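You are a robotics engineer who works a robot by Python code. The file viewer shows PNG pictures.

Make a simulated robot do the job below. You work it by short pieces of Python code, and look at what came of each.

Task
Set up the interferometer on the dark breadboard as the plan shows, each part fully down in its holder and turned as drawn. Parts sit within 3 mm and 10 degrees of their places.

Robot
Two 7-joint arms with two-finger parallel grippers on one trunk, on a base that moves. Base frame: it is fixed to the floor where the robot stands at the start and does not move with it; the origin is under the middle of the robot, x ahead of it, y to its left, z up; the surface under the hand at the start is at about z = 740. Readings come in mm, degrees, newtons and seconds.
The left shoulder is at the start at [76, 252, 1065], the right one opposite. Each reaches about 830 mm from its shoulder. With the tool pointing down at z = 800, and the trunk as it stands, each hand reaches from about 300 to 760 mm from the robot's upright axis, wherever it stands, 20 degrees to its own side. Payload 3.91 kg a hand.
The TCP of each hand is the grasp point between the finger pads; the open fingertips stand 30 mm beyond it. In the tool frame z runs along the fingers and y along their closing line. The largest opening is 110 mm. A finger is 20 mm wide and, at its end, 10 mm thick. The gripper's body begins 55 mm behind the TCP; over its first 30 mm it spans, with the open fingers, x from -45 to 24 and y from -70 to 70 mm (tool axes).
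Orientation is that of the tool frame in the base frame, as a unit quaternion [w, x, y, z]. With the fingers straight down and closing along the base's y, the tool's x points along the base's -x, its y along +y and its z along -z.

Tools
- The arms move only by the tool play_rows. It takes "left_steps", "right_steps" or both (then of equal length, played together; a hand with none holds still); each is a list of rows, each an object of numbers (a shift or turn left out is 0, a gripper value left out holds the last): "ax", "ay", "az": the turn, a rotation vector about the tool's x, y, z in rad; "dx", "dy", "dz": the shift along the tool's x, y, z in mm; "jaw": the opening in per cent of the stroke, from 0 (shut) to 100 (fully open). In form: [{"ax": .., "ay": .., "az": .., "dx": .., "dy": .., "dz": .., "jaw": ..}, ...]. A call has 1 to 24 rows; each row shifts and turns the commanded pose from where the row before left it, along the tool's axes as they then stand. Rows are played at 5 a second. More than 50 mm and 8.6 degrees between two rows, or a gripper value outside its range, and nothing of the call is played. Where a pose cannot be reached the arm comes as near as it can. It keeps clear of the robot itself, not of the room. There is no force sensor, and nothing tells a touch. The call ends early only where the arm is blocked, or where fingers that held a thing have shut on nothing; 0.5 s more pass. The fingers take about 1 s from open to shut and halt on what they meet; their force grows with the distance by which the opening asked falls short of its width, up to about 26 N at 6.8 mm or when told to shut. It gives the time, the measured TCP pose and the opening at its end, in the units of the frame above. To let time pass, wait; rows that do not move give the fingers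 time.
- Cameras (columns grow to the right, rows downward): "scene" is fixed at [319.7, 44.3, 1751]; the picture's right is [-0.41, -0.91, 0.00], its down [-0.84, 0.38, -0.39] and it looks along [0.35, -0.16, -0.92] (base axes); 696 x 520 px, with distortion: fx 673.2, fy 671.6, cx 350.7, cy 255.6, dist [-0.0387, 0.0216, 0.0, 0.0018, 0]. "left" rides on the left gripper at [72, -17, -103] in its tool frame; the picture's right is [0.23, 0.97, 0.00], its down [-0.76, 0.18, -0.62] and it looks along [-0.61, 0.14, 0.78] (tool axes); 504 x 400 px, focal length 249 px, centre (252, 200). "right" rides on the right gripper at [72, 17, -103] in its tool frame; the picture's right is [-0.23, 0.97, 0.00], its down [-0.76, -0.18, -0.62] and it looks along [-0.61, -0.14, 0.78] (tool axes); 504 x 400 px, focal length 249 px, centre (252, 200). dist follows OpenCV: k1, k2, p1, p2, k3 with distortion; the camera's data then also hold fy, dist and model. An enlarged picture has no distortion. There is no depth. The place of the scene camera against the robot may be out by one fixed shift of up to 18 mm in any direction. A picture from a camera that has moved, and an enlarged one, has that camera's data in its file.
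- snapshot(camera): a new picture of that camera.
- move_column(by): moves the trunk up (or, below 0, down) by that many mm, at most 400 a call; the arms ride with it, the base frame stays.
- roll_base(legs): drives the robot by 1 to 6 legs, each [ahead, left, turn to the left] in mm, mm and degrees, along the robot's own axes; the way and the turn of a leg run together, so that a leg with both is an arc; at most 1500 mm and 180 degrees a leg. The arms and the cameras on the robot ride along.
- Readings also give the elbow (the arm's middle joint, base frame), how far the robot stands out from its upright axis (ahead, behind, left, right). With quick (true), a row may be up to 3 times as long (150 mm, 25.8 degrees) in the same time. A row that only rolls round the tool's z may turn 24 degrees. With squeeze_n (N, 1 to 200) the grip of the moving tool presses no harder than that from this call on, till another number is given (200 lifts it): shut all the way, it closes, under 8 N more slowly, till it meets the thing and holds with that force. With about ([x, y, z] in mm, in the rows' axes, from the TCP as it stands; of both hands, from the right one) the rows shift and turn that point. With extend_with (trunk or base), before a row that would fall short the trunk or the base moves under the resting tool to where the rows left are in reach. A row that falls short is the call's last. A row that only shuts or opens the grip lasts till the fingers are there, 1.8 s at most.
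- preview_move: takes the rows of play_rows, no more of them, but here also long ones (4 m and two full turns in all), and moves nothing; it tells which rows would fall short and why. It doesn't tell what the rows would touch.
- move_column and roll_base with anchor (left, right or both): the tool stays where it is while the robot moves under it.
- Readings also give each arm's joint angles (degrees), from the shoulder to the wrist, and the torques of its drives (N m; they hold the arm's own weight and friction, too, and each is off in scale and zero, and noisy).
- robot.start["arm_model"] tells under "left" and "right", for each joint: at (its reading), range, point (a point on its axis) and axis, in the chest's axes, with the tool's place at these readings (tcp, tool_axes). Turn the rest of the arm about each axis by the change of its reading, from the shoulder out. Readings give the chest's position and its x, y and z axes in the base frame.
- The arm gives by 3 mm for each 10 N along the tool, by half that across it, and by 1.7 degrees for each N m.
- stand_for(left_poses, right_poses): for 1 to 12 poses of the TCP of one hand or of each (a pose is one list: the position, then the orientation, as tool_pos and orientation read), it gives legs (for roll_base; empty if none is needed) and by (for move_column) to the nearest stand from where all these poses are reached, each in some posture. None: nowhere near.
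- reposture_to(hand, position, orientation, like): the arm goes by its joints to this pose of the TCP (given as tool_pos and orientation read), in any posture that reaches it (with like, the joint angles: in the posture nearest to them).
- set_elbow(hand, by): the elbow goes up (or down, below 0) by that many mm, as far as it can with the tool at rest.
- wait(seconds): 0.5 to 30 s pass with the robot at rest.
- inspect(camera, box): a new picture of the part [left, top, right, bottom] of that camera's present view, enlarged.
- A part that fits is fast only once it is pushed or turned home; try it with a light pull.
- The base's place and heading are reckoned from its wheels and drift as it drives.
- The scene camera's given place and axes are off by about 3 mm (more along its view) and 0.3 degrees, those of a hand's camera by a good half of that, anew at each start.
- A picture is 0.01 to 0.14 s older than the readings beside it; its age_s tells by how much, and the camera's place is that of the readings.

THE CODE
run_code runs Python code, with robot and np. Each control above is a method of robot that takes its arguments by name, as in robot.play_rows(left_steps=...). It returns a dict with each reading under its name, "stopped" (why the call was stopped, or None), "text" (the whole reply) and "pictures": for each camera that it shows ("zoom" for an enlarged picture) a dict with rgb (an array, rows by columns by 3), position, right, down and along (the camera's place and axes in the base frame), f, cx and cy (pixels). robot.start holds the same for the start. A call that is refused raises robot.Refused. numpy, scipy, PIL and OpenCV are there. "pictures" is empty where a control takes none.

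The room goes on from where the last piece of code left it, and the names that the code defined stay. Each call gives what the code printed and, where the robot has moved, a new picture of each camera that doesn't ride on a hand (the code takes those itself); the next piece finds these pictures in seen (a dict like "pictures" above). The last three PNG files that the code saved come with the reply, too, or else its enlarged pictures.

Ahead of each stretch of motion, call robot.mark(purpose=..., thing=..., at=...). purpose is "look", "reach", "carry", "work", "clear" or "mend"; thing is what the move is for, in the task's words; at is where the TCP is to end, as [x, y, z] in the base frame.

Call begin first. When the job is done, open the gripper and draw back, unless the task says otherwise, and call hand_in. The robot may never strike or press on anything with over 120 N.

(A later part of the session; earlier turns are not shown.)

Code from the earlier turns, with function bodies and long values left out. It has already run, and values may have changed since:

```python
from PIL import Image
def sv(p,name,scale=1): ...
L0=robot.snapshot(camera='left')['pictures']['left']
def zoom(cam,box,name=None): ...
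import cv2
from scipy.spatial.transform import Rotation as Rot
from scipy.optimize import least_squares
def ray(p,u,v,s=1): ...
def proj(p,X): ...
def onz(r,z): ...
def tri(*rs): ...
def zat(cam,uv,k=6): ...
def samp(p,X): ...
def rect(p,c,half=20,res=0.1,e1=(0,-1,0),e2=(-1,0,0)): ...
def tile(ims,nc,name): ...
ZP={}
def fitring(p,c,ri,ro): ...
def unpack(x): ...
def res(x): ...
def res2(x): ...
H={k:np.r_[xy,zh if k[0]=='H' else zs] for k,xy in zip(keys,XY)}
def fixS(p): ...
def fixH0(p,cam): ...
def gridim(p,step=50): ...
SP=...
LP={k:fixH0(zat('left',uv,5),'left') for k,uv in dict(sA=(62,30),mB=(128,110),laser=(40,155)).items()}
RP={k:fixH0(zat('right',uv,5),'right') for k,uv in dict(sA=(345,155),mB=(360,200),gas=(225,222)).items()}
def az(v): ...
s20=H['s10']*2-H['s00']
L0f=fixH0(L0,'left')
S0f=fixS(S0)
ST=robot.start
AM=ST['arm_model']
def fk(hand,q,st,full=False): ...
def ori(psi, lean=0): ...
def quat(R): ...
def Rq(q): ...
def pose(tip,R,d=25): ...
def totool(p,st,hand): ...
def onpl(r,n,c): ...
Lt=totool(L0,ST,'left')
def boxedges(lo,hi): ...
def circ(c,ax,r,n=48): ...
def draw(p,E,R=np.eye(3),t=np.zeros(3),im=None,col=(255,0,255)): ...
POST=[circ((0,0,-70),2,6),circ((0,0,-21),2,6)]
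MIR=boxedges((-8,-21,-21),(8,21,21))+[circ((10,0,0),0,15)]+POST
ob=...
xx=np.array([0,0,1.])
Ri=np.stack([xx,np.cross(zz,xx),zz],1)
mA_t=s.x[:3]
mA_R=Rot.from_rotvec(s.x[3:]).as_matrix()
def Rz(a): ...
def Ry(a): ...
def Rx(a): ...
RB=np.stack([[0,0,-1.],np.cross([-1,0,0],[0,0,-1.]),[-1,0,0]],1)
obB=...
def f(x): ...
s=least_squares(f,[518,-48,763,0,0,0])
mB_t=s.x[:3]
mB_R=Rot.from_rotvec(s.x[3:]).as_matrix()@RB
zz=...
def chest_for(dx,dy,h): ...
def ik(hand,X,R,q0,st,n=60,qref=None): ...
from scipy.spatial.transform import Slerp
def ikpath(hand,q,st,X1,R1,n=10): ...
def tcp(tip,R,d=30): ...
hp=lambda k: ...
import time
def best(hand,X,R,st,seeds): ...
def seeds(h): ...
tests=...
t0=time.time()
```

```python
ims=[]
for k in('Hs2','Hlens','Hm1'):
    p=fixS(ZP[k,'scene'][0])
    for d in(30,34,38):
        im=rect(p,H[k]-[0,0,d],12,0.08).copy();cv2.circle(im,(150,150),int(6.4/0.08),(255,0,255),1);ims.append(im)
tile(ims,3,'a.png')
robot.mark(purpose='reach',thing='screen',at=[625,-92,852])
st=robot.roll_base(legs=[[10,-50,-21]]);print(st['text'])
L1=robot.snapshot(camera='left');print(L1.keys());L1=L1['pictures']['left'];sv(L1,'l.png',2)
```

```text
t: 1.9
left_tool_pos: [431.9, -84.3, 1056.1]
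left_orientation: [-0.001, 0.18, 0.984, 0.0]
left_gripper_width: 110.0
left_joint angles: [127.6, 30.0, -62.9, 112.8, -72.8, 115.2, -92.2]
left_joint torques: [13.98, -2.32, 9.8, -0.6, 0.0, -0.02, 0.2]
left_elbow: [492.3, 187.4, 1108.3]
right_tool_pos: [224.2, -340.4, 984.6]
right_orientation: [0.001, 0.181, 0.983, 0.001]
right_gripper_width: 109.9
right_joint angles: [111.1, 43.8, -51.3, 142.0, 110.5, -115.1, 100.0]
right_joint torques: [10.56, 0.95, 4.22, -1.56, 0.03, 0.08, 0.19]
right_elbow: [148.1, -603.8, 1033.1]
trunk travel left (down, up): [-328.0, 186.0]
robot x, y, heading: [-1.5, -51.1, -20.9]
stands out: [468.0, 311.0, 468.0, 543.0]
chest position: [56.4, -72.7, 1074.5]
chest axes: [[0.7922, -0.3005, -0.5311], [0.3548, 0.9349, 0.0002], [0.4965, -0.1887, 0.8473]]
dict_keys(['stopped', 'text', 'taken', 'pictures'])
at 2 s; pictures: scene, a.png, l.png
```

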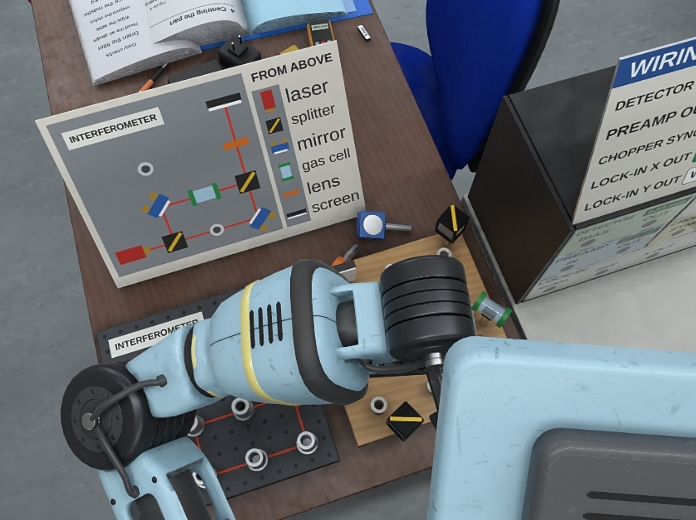

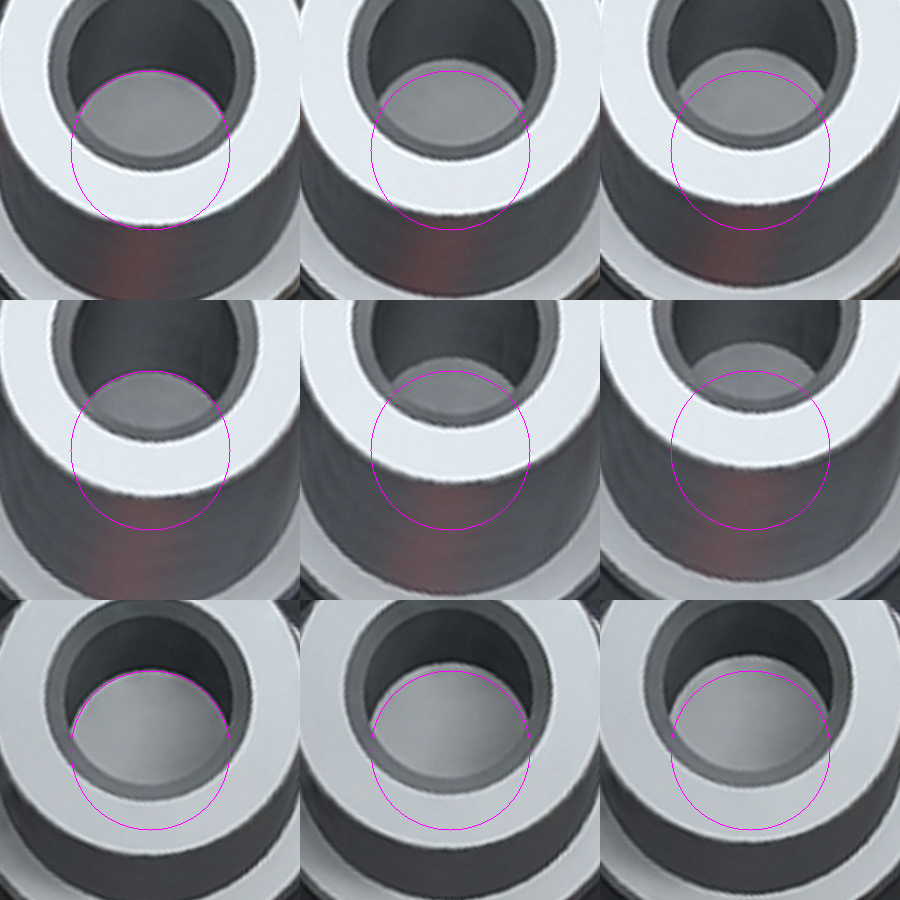

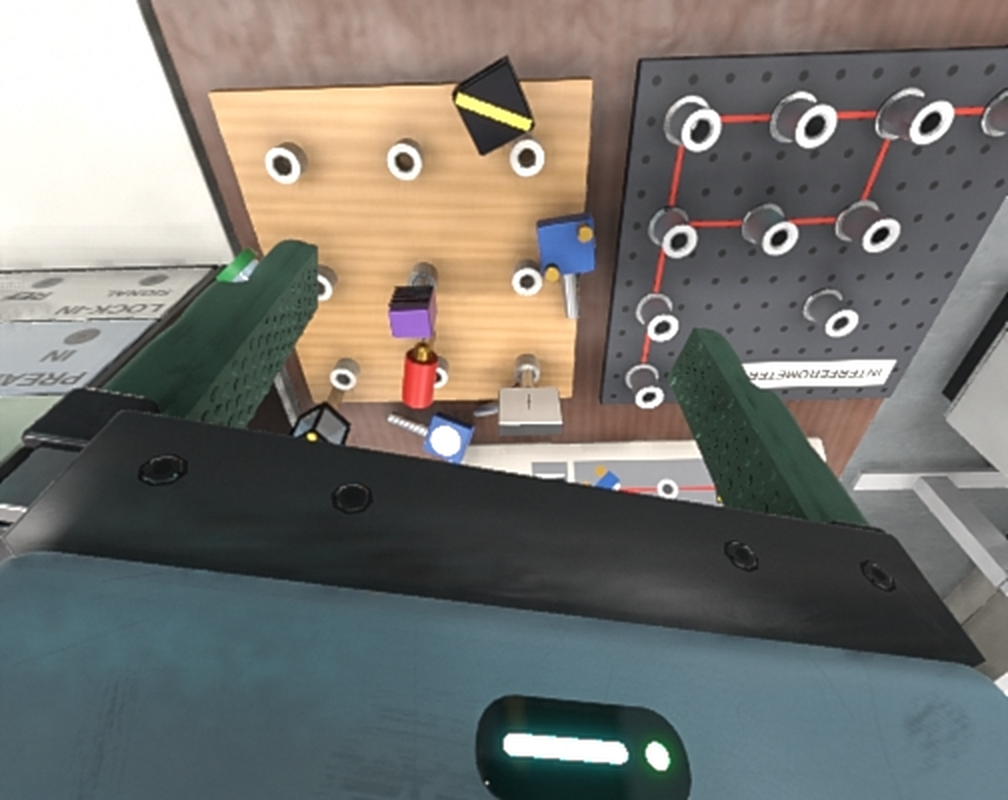

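```python
def camR(p):
    M=np.stack([p['right'],p['down'],p['along']],1);u,_,v=np.linalg.svd(M);return u@v
def withpose(p,R,t):
    q=dict(p);q['position']=np.array(t);q['right'],q['down'],q['along']=R.T;return q
def pnp(p0,R,t,names,show=None,prior=(3,0.6)):
    """p0 full left picture; R,t first guess of true camera pose"""
    pz={k:zat('left',proj(withpose(p0,R,t),H[k]),float(np.clip(np.linalg.norm(H[k]-t)*(((H[k]-t)@R[:,2])/np.linalg.norm(H[k]-t))**2/32,2,6))) for k in names}
    R0_,t0_=R,t
    for it in range(2):
        ob={};ims=[]
        for k,p in pz.items():
            q=withpose(p,R,t);c,ri,ro,e=fitring(q,H[k],*((8.05,12.35) if k[0]=='H' else (7.75,11.95)))
            ob[k]=(proj(q,c),e,ri,ro)
            im=rect(q,c,18,0.2).copy();cv2.circle(im,(90,90),int(ro/0.2),(255,0,255),1);cv2.putText(im,k,(2,12),0,0.45,(255,0,0),1);ims.append(im)
        def f(x):
            Rr=Rot.from_rotvec(np.radians(x[3:])).as_matrix()@R0_
            return np.r_[np.concatenate([(onz(ray(withpose(pz[k],Rr,t0_+x[:3]),*v[0]),H[k][2])-H[k])[:2]/0.15 for k,v in ob.items()]),x[:3]/prior[0],x[3:]/prior[1]]
        s=least_squares(f,np.zeros(6),loss='soft_l1',f_scale=2)
        R=Rot.from_rotvec(np.radians(s.x[3:])).as_matrix()@R0_;t=t0_+s.x[:3]
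    print('pnp corr',s.x,'res mm',{k:round(float(np.hypot(*s.fun[2*i:2*i+2])*0.15),2) for i,k in enumerate(ob)})
    if show:tile(ims,7,show)
    return R,t,[(k,pz[k]['f'],pz[k]['cx'],pz[k]['cy'],ob[k][0]) for k in ob]
R1,t1,o1=pnp(L1,camR(L1),L1['position']+[0.8,-2,-0.8],['Hm1','Hx1','Hs1','Hs2','Hgas','Hm2','Hlens','Hx2','Hscreen','s00','s01','s02','s10','s22'],'rings.png')
print(t1,L1['position'],totool(L1,st,'left')['position'])
def lz(p0,R,t,X,k=5):return withpose(zat('left',proj(withpose(p0,R,t),X),k),R,t)
LP1={k:lz(L1,R1,t1,X,6) for k,X in dict(screen=(645,-100,800),mA=(705,-200,760),mB=(530,-48,762),laser=(589,-181,815),sB=(641,-287,800),sA=(404,-88,840)).items()}
tile([gridim(p) for p in LP1.values()],3,'c.png')
```

```text
pnp corr [-0.09 -1.3  -0.26  0.13  0.05 -0.38] res mm {'Hm1': 0.02, 'Hx1': 0.05, 'Hs1': 0.09, 'Hs2': 0.05, 'Hgas': 0.04, 'Hm2': 0.05, 'Hlens': 0.05, 'Hx2': 0.09, 'Hscreen': 0.02, 's00': 0.08, 's01': 0.05, 's02': 0.13, 's10': 0.1, 's22': 0.09}
[ 358.21  -77.   1157.94] [ 357.5  -73.7 1159. ] [  73.54  -16.46 -102.75]
at 2 s; pictures: rings.png, c.png
```

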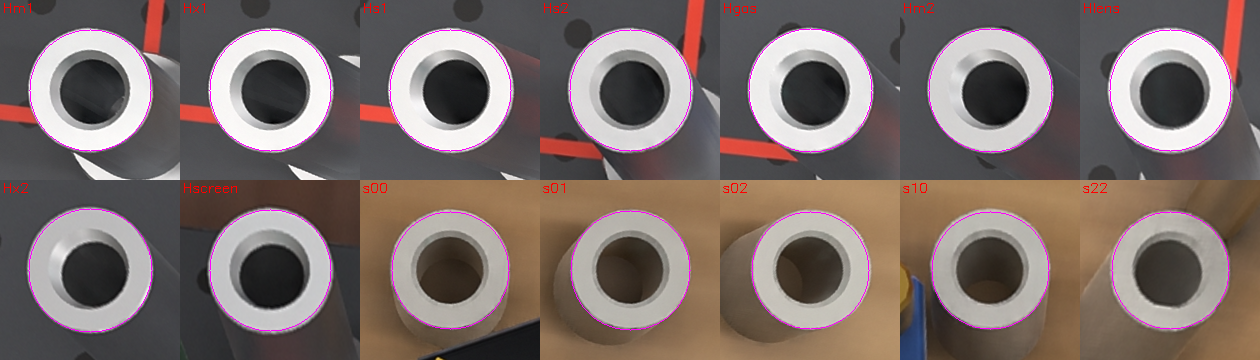

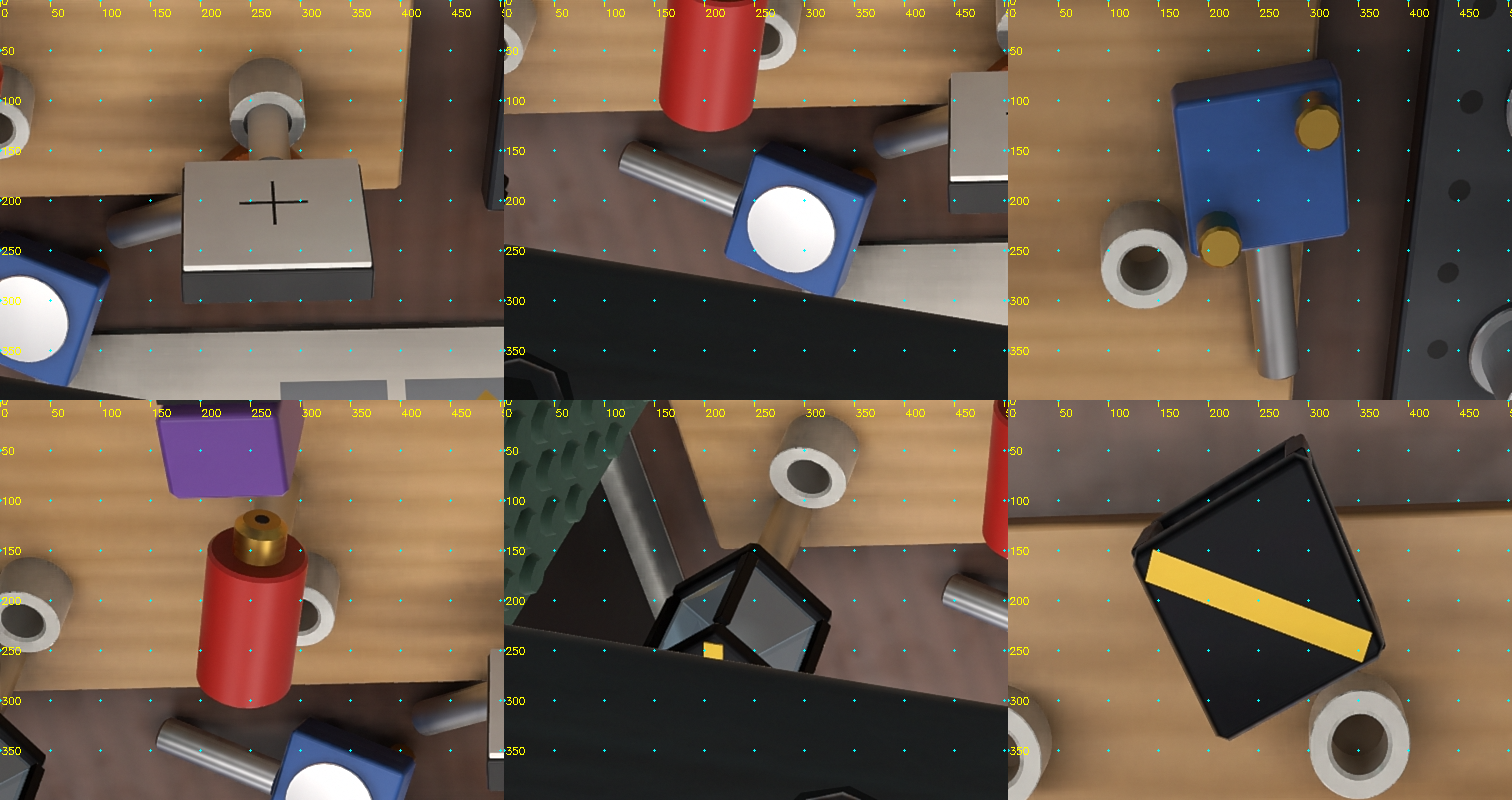

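```python
Rct=Rot.from_matrix([camR(totool(L0,ST,'left')),camR(totool(L1,st,'left'))]).mean().as_matrix();print(np.round(Rct,4).tolist())
F1=zat('left',(153,135),6);F2=zat('left',(345,178),6)
def bright(p,g=0.55):
    q=dict(p);q['rgb']=(255*(p['rgb']/255.)**g).astype(np.uint8);return q
tile([cv2.resize(gridim(bright(p)),None,fx=1.5,fy=1.5,interpolation=cv2.INTER_CUBIC) for p in(F1,F2)],2,'a.png')
print('screen corners',tri(ray(LP1['screen'],183,266),ray(SP['screen'],442,235)),tri(ray(LP1['screen'],372,263),ray(SP['screen'],237,299)),tri(ray(LP1['screen'],185,162),ray(SP['screen'],441,303)),tri(ray(LP1['screen'],358,160),ray(SP['screen'],245,365)),sep='\n')
print('cross',tri(ray(LP1['screen'],274,202),ray(SP['screen'],342,307)))
print('mA disc',tri(ray(LP1['mA'],287,229),ray(SP['mA'],306,239)), 'lens post',tri(ray(LP1['screen'],112,230),ray(SP['screen'],452,104)))
print('sB stripe',tri(ray(LP1['sB'],209,244),ray(SP['sB'],370,273)))
print('laser tip',tri(ray(LP1['laser'],262,119),ray(SP['laser'],359,348),ray(LP['laser'],150,95)))
```

```text
[[0.2271, -0.761, -0.6078], [0.9739, 0.1776, 0.1414], [0.0003, -0.624, 0.7814]]
screen corners
(array([ 627.34, -118.46,  846.95]), array([0.15, 0.15]))
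(array([632.34, -66.58, 848.38]), array([0.07, 0.07]))
(array([ 627.73, -118.54,  798.89]), array([0.19, 0.19]))
(array([632.19, -66.62, 801.7 ]), array([0.13, 0.13]))
cross (array([629.73, -92.44, 820.3 ]), array([0.08, 0.08]))
mA disc (array([ 712.07, -189.14,  768.4 ]), array([0.15, 0.15])) lens post (array([ 699.45, -156.02,  739.43]), array([0.16, 0.16]))
sB stripe (array([ 621.82, -279.94,  842.3 ]), array([0.08, 0.08]))
laser tip (array([ 560.04, -169.63,  820.93]), array([0.13, 0.11, 0.08]))
at 2 s; pictures: a.png
```

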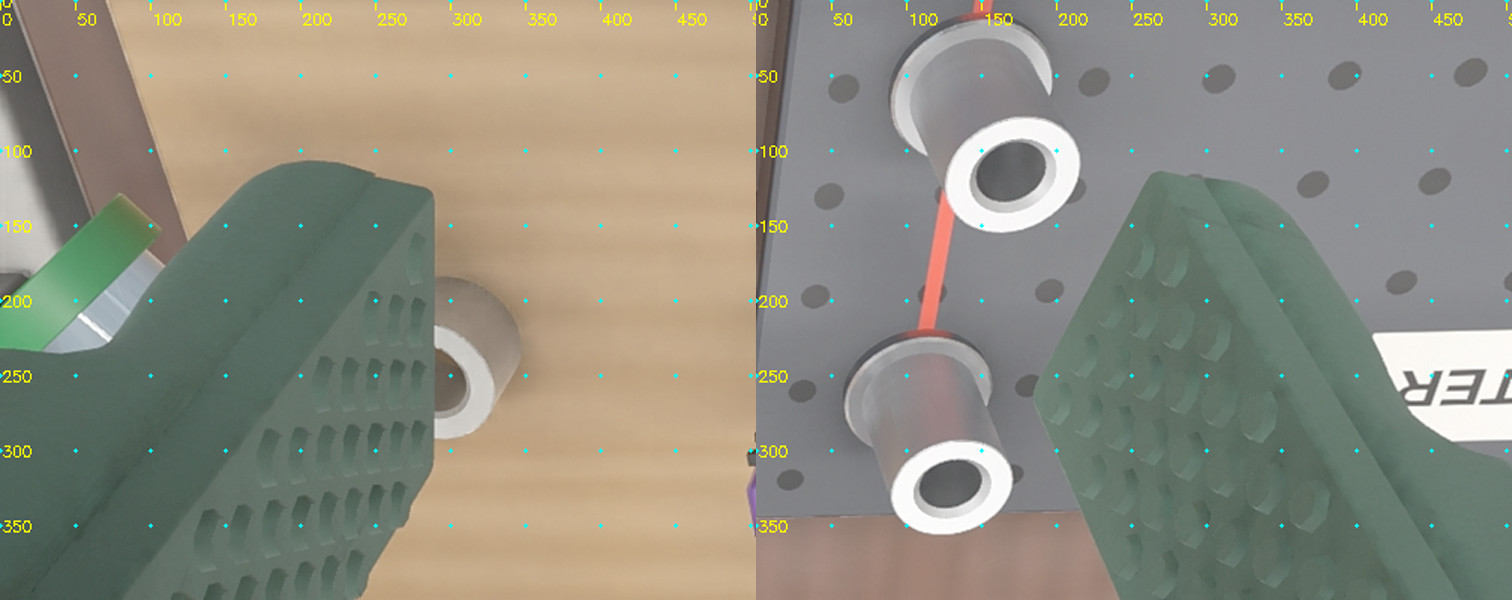

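```python
fo=[(F1,(1,-55),(434/1.5,189/1.5)),(F1,(-1,-55),(433/1.5,472/1.5)),(F2,(1,55),((1155-756)/1.5,169/1.5)),(F2,(-1,55),((1032-756)/1.5,396/1.5))]
def f(x):return np.concatenate([proj(withpose(p,Rct,x[:3]),(a*x[3],y,30))-uv for p,(a,y),uv in fo])
s=least_squares(f,[72,-17,-103,8]);print(s.x,s.fun)
tct=s.x[:3].copy()
def tool_from_cam(R,t):
    Rt=R@Rct.T;return Rt,t-Rt@tct
Rt,tt=tool_from_cam(R1,t1);print(tt,st['left_tool_pos'],np.degrees(Rot.from_matrix(Rt@Rq(st['left_orientation']).T).as_rotvec()))
Rt0,tt0=tool_from_cam(camR(L0f),L0f['position']);print(tt0,ST['left_tool_pos'],np.degrees(Rot.from_matrix(Rt0@Rq(ST['left_orientation']).T).as_rotvec()))
```

```text
[  70.83  -17.97 -100.63    9.65] [-0.29  0.52  0.23 -0.2   0.14 -0.57 -0.06  0.21]
[ 430.69  -85.55 1057.24] [431.9, -84.3, 1056.1] [ 0.1  -0.07 -0.39]
[ 414.63  122.76 1057.54] [414.5, 121.9, 1055.3] [0.08 0.17 0.03]
at 2 s; pictures: none, as the robot has not moved
```

```python
tct[2]=-102.3
Wr=Rz(-0.41);Wt=np.array([430.7,-85.6,1055.8])-Wr@np.array([431.9,-84.3,1056.1])
def from_reading(st):return Wr@Rq(st['left_orientation']),Wr@np.array(st['left_tool_pos'])+Wt
cur=list(tool_from_cam(R1,t1));jaw=110.
def make_path(keys,start=None,j0=None,win=2.0):
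    """keys: (R,t,jaw_mm or None,mm per row). Returns list of (R,t,jaw) per row"""
    R,t=start or cur;j=jaw if j0 is None else j0
    T=[0];Rs=[R];ts=[np.r_[t,j]]
    for R1_,t1_,j1,v in keys:
        j1=j if j1 is None else j1
        a=np.degrees(Rot.from_matrix(R1_@R.T).magnitude())
        T.append(T[-1]+max(np.linalg.norm(t1_-t)/v,a/8.2,1e-3));Rs.append(R1_);ts.append(np.r_[t1_,j1]);R,t,j=R1_,t1_,j1
    T=np.array(T);ts=np.array(ts);sl=Slerp(T,Rot.from_matrix(Rs))
    n=int(np.ceil(T[-1]+win));out=[]
    for k in range(1,n+1):
        c=k*(T[-1]+win)/n;u=np.clip(np.linspace(c-win,c,21),0,T[-1])
        x=np.array([np.interp(u,T,ts[:,i]).mean() for i in range(4)])
        out.append((sl(u).mean().as_matrix(),x[:3],x[3]))
    return out
def to_rows(path,start=None,setjaw=True):
    R,t=start or cur;rows=[]
    for R1_,t1_,j in path:
        d=R.T@(t1_-t);a=Rot.from_matrix(R.T@R1_).as_rotvec()
        r=dict(dx=float(d[0]),dy=float(d[1]),dz=float(d[2]),ax=float(a[0]),ay=float(a[1]),az=float(a[2]))
        if setjaw:r['jaw']=float(np.clip(j/1.1,0,100))
        rows.append(r);R,t=R1_,t1_
    return rows
def brief(s):
    R,t=from_reading(s)
    print('t',s['t'],'stopped',s['stopped'],'pos',t,'err',t-cur[1],np.degrees(Rot.from_matrix(R@cur[0].T).as_rotvec()),'w',s['left_gripper_width']);print('  q',s['left_joint angles'],'tq',s['left_joint torques'],'elbow',s['left_elbow'],'base',s['robot x, y, heading'],'chest',s['chest position'])
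def preview(path):
    p=path if len(path)<=24 else [path[i] for i in np.linspace(0,len(path)-1,24).round().astype(int)]
    return robot.preview_move(left_steps=to_rows(p,setjaw=False))['text']
def play(path):
    global cur,jaw,st
    sj=any(abs(p[2]-jaw)>0.01 for p in path)
    nch=int(np.ceil(len(path)/24));m=int(np.ceil(len(path)/nch))
    for i in range(0,len(path),m):
        ch=path[i:i+m];st=robot.play_rows(left_steps=to_rows(ch,setjaw=sj));cur=[ch[-1][0],ch[-1][1]];jaw=ch[-1][2];brief(st)
        if st['stopped']:print(st['text']);cur=list(from_reading(st));return False
    return True
def grip(w,**kw):
    global jaw,st
    st=robot.play_rows(left_steps=[{'jaw':w/1.1}],**kw);jaw=w;brief(st)
# ---- clearance model
def boxpts(lo,hi,s=6):
    g=np.stack(np.meshgrid(*[np.linspace(a,b,max(2,int(np.ceil((b-a)/s))+1)) for a,b in zip(lo,hi)],indexing='ij'),-1).reshape(-1,3)
    return g[(np.isclose(g,lo)|np.isclose(g,hi)).any(1)]
GB={'body':np.r_[boxpts((-45,-56,-85),(24,56,-55)),boxpts((-45,-56,-135),(32,56,-85))],'cam':boxpts((30,-45,-140),(100,12,-82)),'wrist':boxpts((-45,-45,-235),(45,45,-135),12)}
FP=np.r_[boxpts((-10,0,0),(10,10,30),3),boxpts((-12,0,-45),(12,15,0),4),boxpts((-25,0,-70),(22,15,-45),5)]
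def hand_pts(w):
    d=dict(GB);d['f+']=FP+[0,w/2,0];d['f-']=(FP+[0,w/2,0])*[1,-1,1];return d
def sbox(R,t,lo,hi):
    c=(np.array(lo)+hi)/2;h=(np.array(hi)-lo)/2
    def f(P):
        q=np.abs((P-t)@R-c)-h;return np.linalg.norm(np.clip(q,0,None),axis=1)+np.minimum(q.max(1),0)
    return f
def scyl(R,t,ax,r,a,b,off=(0,0,0)):
    def f(P):
        L=(P-t)@R-off;q=np.stack([np.linalg.norm(np.delete(L,ax,1),axis=1)-r,np.abs(L[:,ax]-(a+b)/2)-(b-a)/2],1)
        return np.linalg.norm(np.clip(q,0,None),axis=1)+np.minimum(q.max(1),0)
    return f
def shape(kind,R,t):
    t=np.array(t,float);F=[scyl(R,t,2,6,-70,-15)]
    if kind=='screen':F+=[sbox(R,t,(-6,-27,-23),(6,27,27))]
    if kind=='mirror':F+=[sbox(R,t,(-8,-21,-21),(9,21,21)),scyl(R,t,0,6,-22,-8,(0,14,-14)),scyl(R,t,0,6,-22,-8,(0,-14,14))]
    if kind=='split':F+=[sbox(R,t,(-18,-18,-21),(18,18,21))]
    if kind=='laser':F+=[scyl(R,t,0,13.5,-25,22),scyl(R,t,0,7,22,32)]
    if kind=='gas':F+=[scyl(R,t,0,16,-25,25)]
    if kind=='lens':F+=[scyl(R,t,0,21,-6,6)]
    if kind=='dump':F+=[sbox(R,t,(-18,-17,-20),(18,17,20))]
    return lambda P:np.min([f(P) for f in F],0)
I3=np.eye(3);O3=np.zeros(3);BA=-6.35
H['s11']=(H['s10']+H['s12'])/2;H['s20']=s20
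FIX={'table':sbox(Rz(BA),np.array([350.,0,740]),(0,-900,-30),(1200,320,0)),'tray':sbox(Rz(BA),H['s11'],(-140,-134,-35),(140,134,-20.2)),'board':sbox(Rz(BA),H['Hm1'],(-38,-38,-50),(263,263,-37)),
'box':sbox(Rz(BA),np.array([502.4,-341.8,740]),(0,-450,0),(210,0,530)),'plan':sbox(Rz(-7.2)@Ry(29),np.array([741.7,-191.4,740]),(0,0,0),(8,418,305))}
for k,v in H.items():FIX[k]=scyl(I3,v,2,12.5,-40,0)
PARTS={'screen':('screen',Rz(174.8),np.array([635.3,-92.9,822])),'mA':('mirror',mA_R,mA_t),'mB':('mirror',mB_R,mB_t),'sA':('split',Rz(18.7),np.array([404.4,-88.4,822])),'sB':('split',Rz(24.1),np.array([641.3,-287.3,822])),
'laser':('laser',Rz(160.5),np.array([589.4,-180.3,822])),'gas':('gas',Rz(29),np.array([495.4,-274.4,822])),'dump':('dump',Rz(BA),H['s11']+[0,0,50]),'lens':('lens',Rz(30),np.array([662,-103,772.]))}
def clear(path,skip=(),held=None,w=None,top=6):
    W=dict(FIX);W.update({k:shape(*v) for k,v in PARTS.items()});out={}
    for i,(R,t,j) in enumerate(path):
        hp_=hand_pts(j if w is None else w)
        if held is not None:hp_['part']=held
        for n,P in hp_.items():
            X=P@R.T+t
            for k,f in W.items():
                if k in skip:continue
                if k in H and np.linalg.norm(X.mean(0)-H[k])>130:continue
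                d=f(X).min()
                if d<out.get((n,k),(1e9,))[0]:out[n,k]=(round(float(d),1),i)
    return sorted(out.items(),key=lambda a:a[1][0])[:top]
def rough(s=None):
    R,t=cur if s is None else from_reading(s);return R@Rct,t+R@tct
Rg=ori(-5.2,20);tg=tcp(np.array([635.3,-92.9,826])+Rz(-5.2)@[3.8,0,0],Rg)
pre=tg-Rg[:,2]*45
p1=make_path([(Rg,pre-Rg[:,2]*50,72,45),(Rg,pre,72,35)])
print(len(p1),preview(p1),clear(p1+[(Rg,tg,72)]))
robot.mark(purpose='reach',thing='screen',at=[float(v) for v in tg])
play(p1)
Lc=robot.snapshot(camera='left')['pictures']['left']
def overlay(p0,R,t,name='l.png'):
    q=withpose(p0,R,t);im=cv2.resize(q['rgb'].astype(np.uint8),None,fx=2,fy=2,interpolation=cv2.INTER_CUBIC)
    for k,v in H.items():
        if (v-t)@R[:,2]>10:
            u=(proj(q,v)*2).astype(int)
            if abs(u).max()<3000:cv2.circle(im,tuple(int(a) for a in u),2,(255,0,255),-1);cv2.putText(im,k,(int(u[0])+14,int(u[1])-14),0,0.5,(255,0,255),1)
    Image.fromarray(im).save(name)
overlay(Lc,*rough())
```

```text
8 every row is in reach [(('f+', 'screen'), (9.0, 8)), (('f-', 'screen'), (9.0, 8)), (('f-', 'laser'), (38.1, 8)), (('f-', 'lens'), (44.2, 8)), (('f+', 'lens'), (51.7, 8)), (('f+', 's20'), (55.6, 8))]
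t 3.8 stopped None pos [611.67 -91.1  896.2 ] err [-1.87 -0.18 -0.28] [ 0.02 -0.06  0.02] w 73.2
  q [124.1, 36.8, -91.2, 100.4, -108.1, 86.2, -99.7] tq [16.38, -2.0, 11.39, 0.92, -0.43, -0.17, 0.23] elbow [490.6, 220.3, 1075.4] base [-1.5, -51.2, -20.9] chest [56.3, -72.5, 1076.9]
at 4 s; pictures: scene, l.png
```

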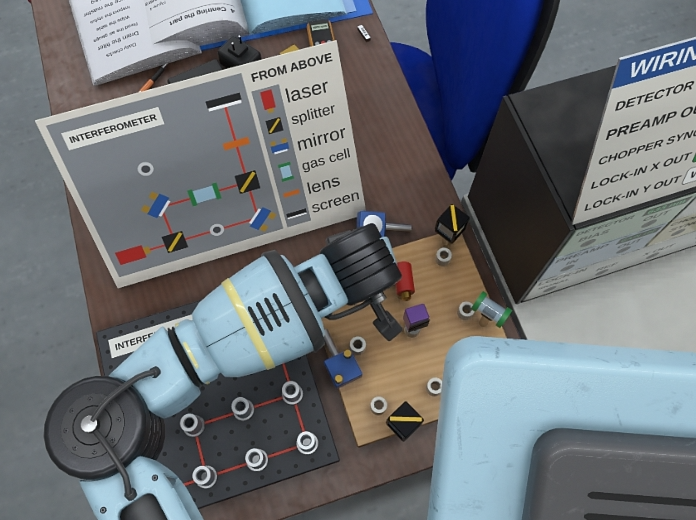

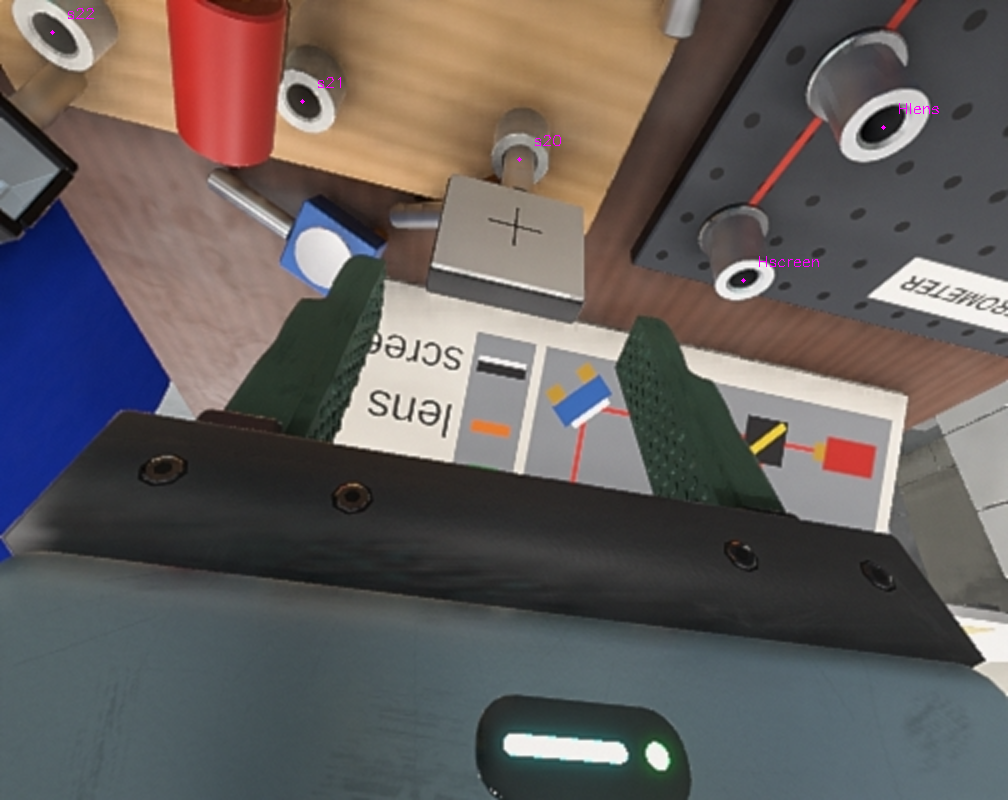

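```python
LOG=[]
def locate(names,show=None,prior=(1.5,0.3)):
    global cur,Rc,tc
    Rc,tc,o=pnp(Lc,*rough(),names,show,prior);R,t=tool_from_cam(Rc,tc);Rr,tr=from_reading(st)
    print('true-cmd',t-cur[1],np.degrees(Rot.from_matrix(R@cur[0].T).as_rotvec()),'true-reading',t-tr,np.degrees(Rot.from_matrix(R@Rr.T).as_rotvec()))
    LOG.append((Rc,tc,st['left_tool_pos'],st['left_orientation'],len(names)));cur=[R,t]
locate(['Hlens','Hscreen','s21','s22'],'rings.png')
P=lz(Lc,Rc,tc,(632,-93,805),3)
SCR=boxedges((-6,-27,-23),(4.5,27,27))+POST
cv2.imwrite('a.png',cv2.resize(gridim(dict(P,rgb=draw(P,SCR,*PARTS['screen'][1:]))),None,fx=2,fy=2,interpolation=cv2.INTER_CUBIC)[...,::-1])
PmA2=lz(Lc,Rc,tc,(705,-205,760),4);PsB2=lz(Lc,Rc,tc,(641,-287,790),3);Plens2=lz(Lc,Rc,tc,(690,-140,750),5)
tile([gridim(p) for p in(PmA2,PsB2,Plens2)],3,'c.png')
```

```text
pnp corr [-0.24 -0.7   0.03  0.13  0.06 -0.1 ] res mm {'Hlens': 0.01, 'Hscreen': 0.04, 's21': 0.14, 's22': 0.1}
true-cmd [-0.3  -0.71 -0.06] [ 0.13  0.06 -0.1 ] true-reading [ 1.58 -0.54  0.22] [ 0.11  0.12 -0.12]
at 4 s; pictures: rings.png, a.png, c.png
```

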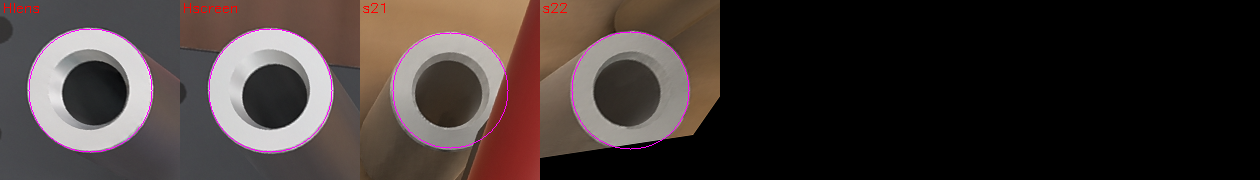

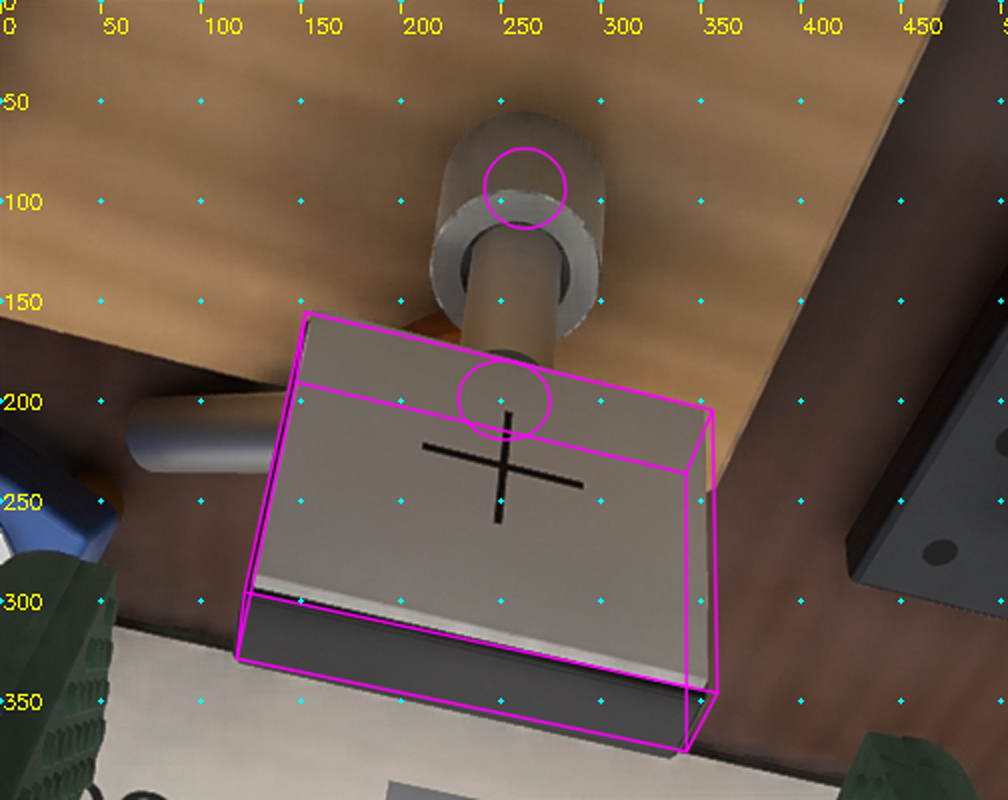

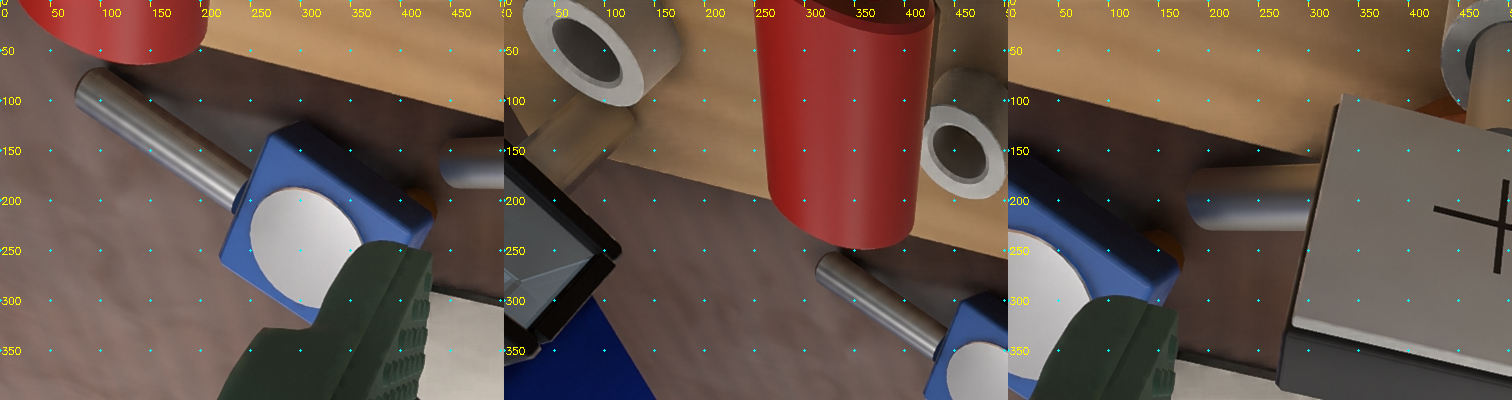

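```python
play(make_path([(Rg,tg,66,22)],win=1.5))
grip(0)
Lc=robot.snapshot(camera='left')['pictures']['left'];overlay(Lc,*rough())
```

```text
t 5.0 stopped None pos [629.45 -93.72 854.3 ] err [ 0.58 -1.41  0.11] [ 0.02 -0.06  0.02] w 65.9
  q [120.0, 35.8, -92.9, 96.4, -111.8, 81.8, -101.3] tq [16.11, -1.56, 10.95, 0.98, -0.5, -0.2, 0.27] elbow [486.2, 215.0, 1056.2] base [-1.5, -51.2, -20.9] chest [56.3, -72.5, 1076.9]
t 6.1 stopped None pos [629.35 -93.52 854.3 ] err [ 0.48 -1.21  0.11] [ 0.02 -0.06  0.02] w 53.5
  q [120.0, 35.8, -92.9, 96.4, -111.8, 81.8, -101.3] tq [16.39, -2.0, 11.01, 0.72, -0.35, -0.15, 0.23] elbow [486.2, 215.0, 1056.2] base [-1.5, -51.2, -20.9] chest [56.3, -72.5, 1076.9]
at 6 s; pictures: scene, l.png
```

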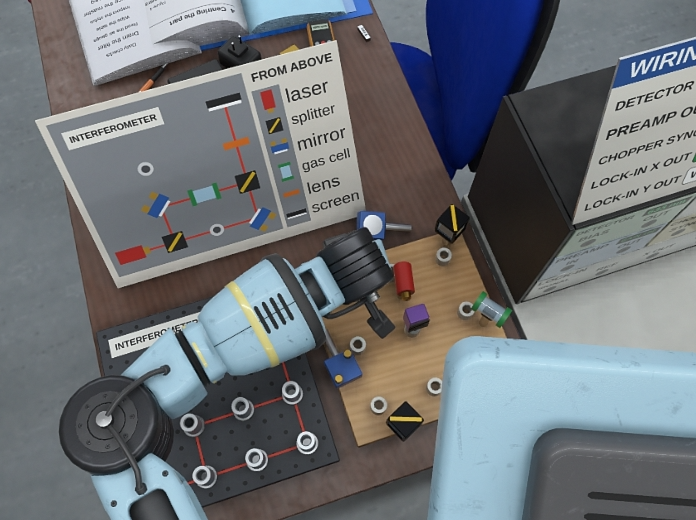

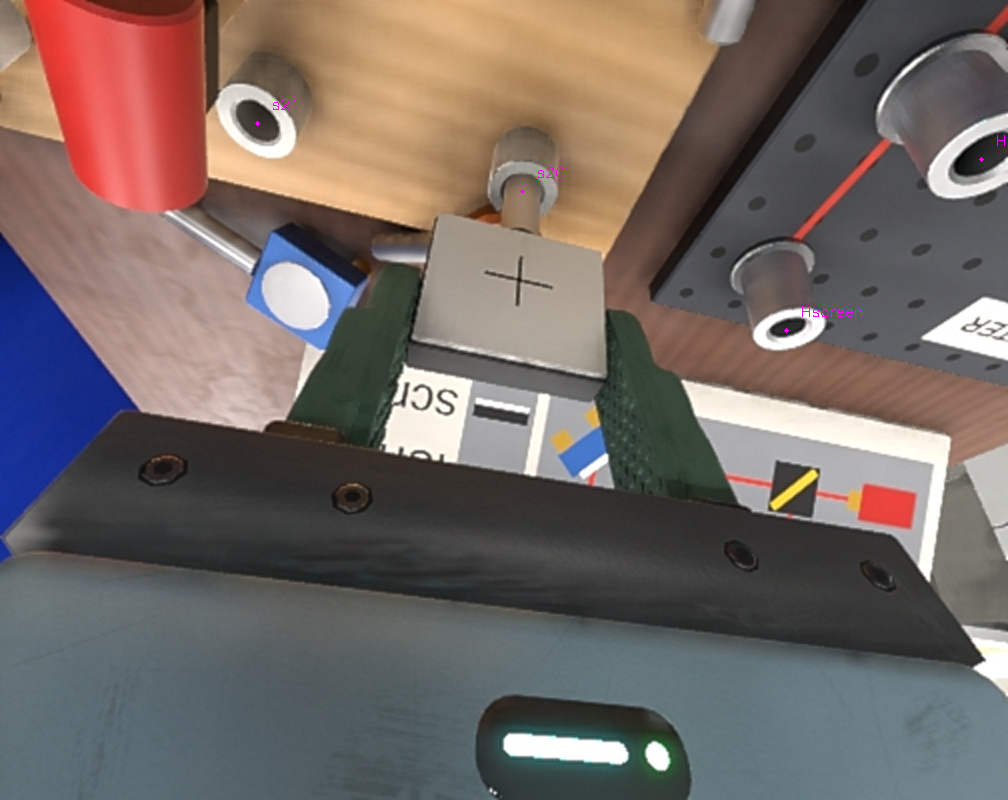

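```python
UP=np.array([0,0,1.])
def take(name):
    global held,G
    kind,R,t=PARTS.pop(name);held=(name,kind);G=[cur[0].T@R,cur[0].T@(t-cur[1])]
def tool_for(Rp,tp):
    R=Rp@G[0].T;return R,np.array(tp)-R@G[1]
def seat(h):return H[h]+UP*40
take('screen')
Rp=Rz(180+BA);Rf,tf=tool_for(Rp,seat('Hscreen'))
robot.mark(purpose='carry',thing='screen',at=[float(v) for v in tf])
p=make_path([(cur[0],cur[1]+UP*56,None,18),(Rf,tf+UP*48,None,35),(Rf,tf+UP*36,None,15)],win=1.6)
print(len(p),preview(p),clear(p,w=54));play(p)
def snap(name='l.png'):
    global Lc
    Lc=robot.snapshot(camera='left')['pictures']['left'];overlay(Lc,*rough(),name)
snap()
```

```text
9 every row is in reach [(('f-', 'lens'), (45.5, 0)), (('f-', 'laser'), (47.3, 0)), (('f+', 'lens'), (51.8, 0)), (('f+', 's20'), (57.7, 0)), (('f-', 's20'), (57.7, 0)), (('cam', 'dump'), (66.2, 0))]
t 8.3 stopped stopped in row 9 (left hand): the held thing left the tool; the commanded pose is now the measured one pos [657.97  21.88 899.5 ] err [-1.11  2.4   1.27] [-0.46 -0.05 -0.08] w 0.0
  q [124.3, 53.1, -91.5, 101.7, -106.4, 80.8, -115.0] tq [15.38, -2.74, 11.52, 0.99, -0.23, -0.12, 0.2] elbow [459.4, 311.3, 1077.5] base [-1.6, -51.2, -20.9] chest [55.9, -73.3, 1078.8]
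t: 8.3
left_tool_pos: [658.4, 24.8, 899.8]
left_orientation: [0.174, 0.051, 0.983, -0.013]
left_gripper_width: 0.0
left_joint angles: [124.3, 53.1, -91.5, 101.7, -106.4, 80.8, -115.0]
left_joint torques: [15.38, -2.74, 11.52, 0.99, -0.23, -0.12, 0.2]
left_elbow: [459.4, 311.3, 1077.5]
right_tool_pos: [224.2, -340.3, 984.3]
right_orientation: [0.001, 0.181, 0.983, 0.001]
right_gripper_width: 109.9
right_joint angles: [110.4, 44.0, -51.6, 142.1, 109.8, -114.9, 99.7]
right_joint torques: [10.81, 1.26, 4.44, -1.16, 0.07, -0.01, 0.25]
right_elbow: [147.2, -601.9, 1036.2]
left joints allow a turn about the tool's z of: [60.0, -290.0]
trunk travel left (down, up): [-331.0, 183.0]
robot x, y, heading: [-1.6, -51.2, -20.9]
stands out: [614.0, 310.0, 568.0, 543.0]
chest position: [55.9, -73.3, 1078.8]
chest axes: [[0.7936, -0.3014, -0.5285], [0.3551, 0.9348, 0.0001], [0.4941, -0.1877, 0.8489]]
stopped in row 9 (left hand): the held thing left the tool; the commanded pose is now the measured one
at 8 s; pictures: scene, l.png
```

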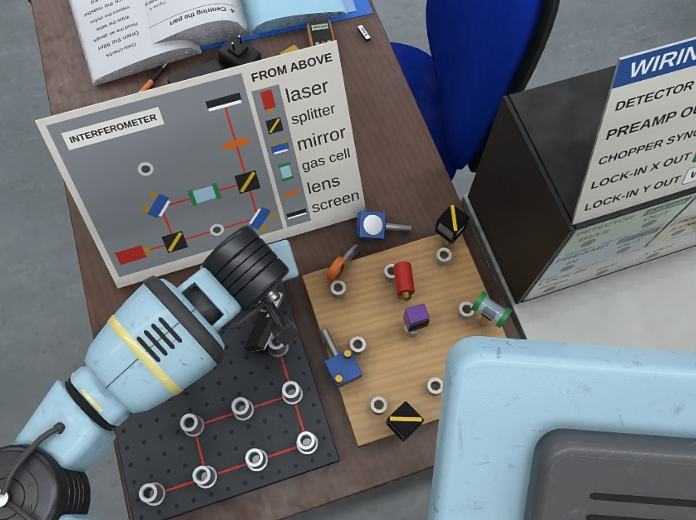

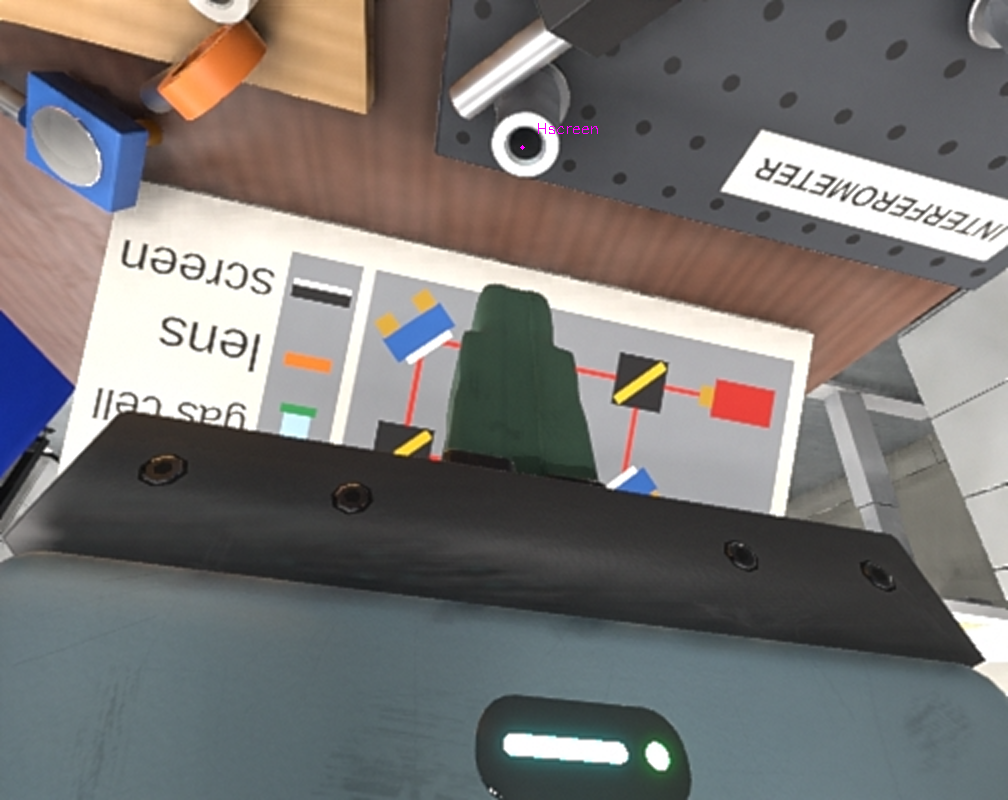

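```python
for r in p:print(r[1])
A=fixS(zat('scene',(270,335),6));B=fixS(zat('scene',(340,265),6))
Pq=zat('left',(275,40),3);Pl=zat('left',(100,35),5)
tile([gridim(bright(A,0.7)),gridim(B)],2,'a.png');tile([gridim(bright(Pq,0.7)),gridim(Pl)],2,'b.png')
```

```text
[628.87 -92.31 859.76]
[628.87 -92.31 875.07]
[628.87 -92.31 892.71]
[630.82 -85.08 906.5 ]
[637.9  -58.91 910.2 ]
[646.85 -25.8  910.21]
[655.17   5.   909.19]
[658.95  18.99 902.66]
[659.08  19.48 898.23]
at 8 s; pictures: a.png, b.png
```

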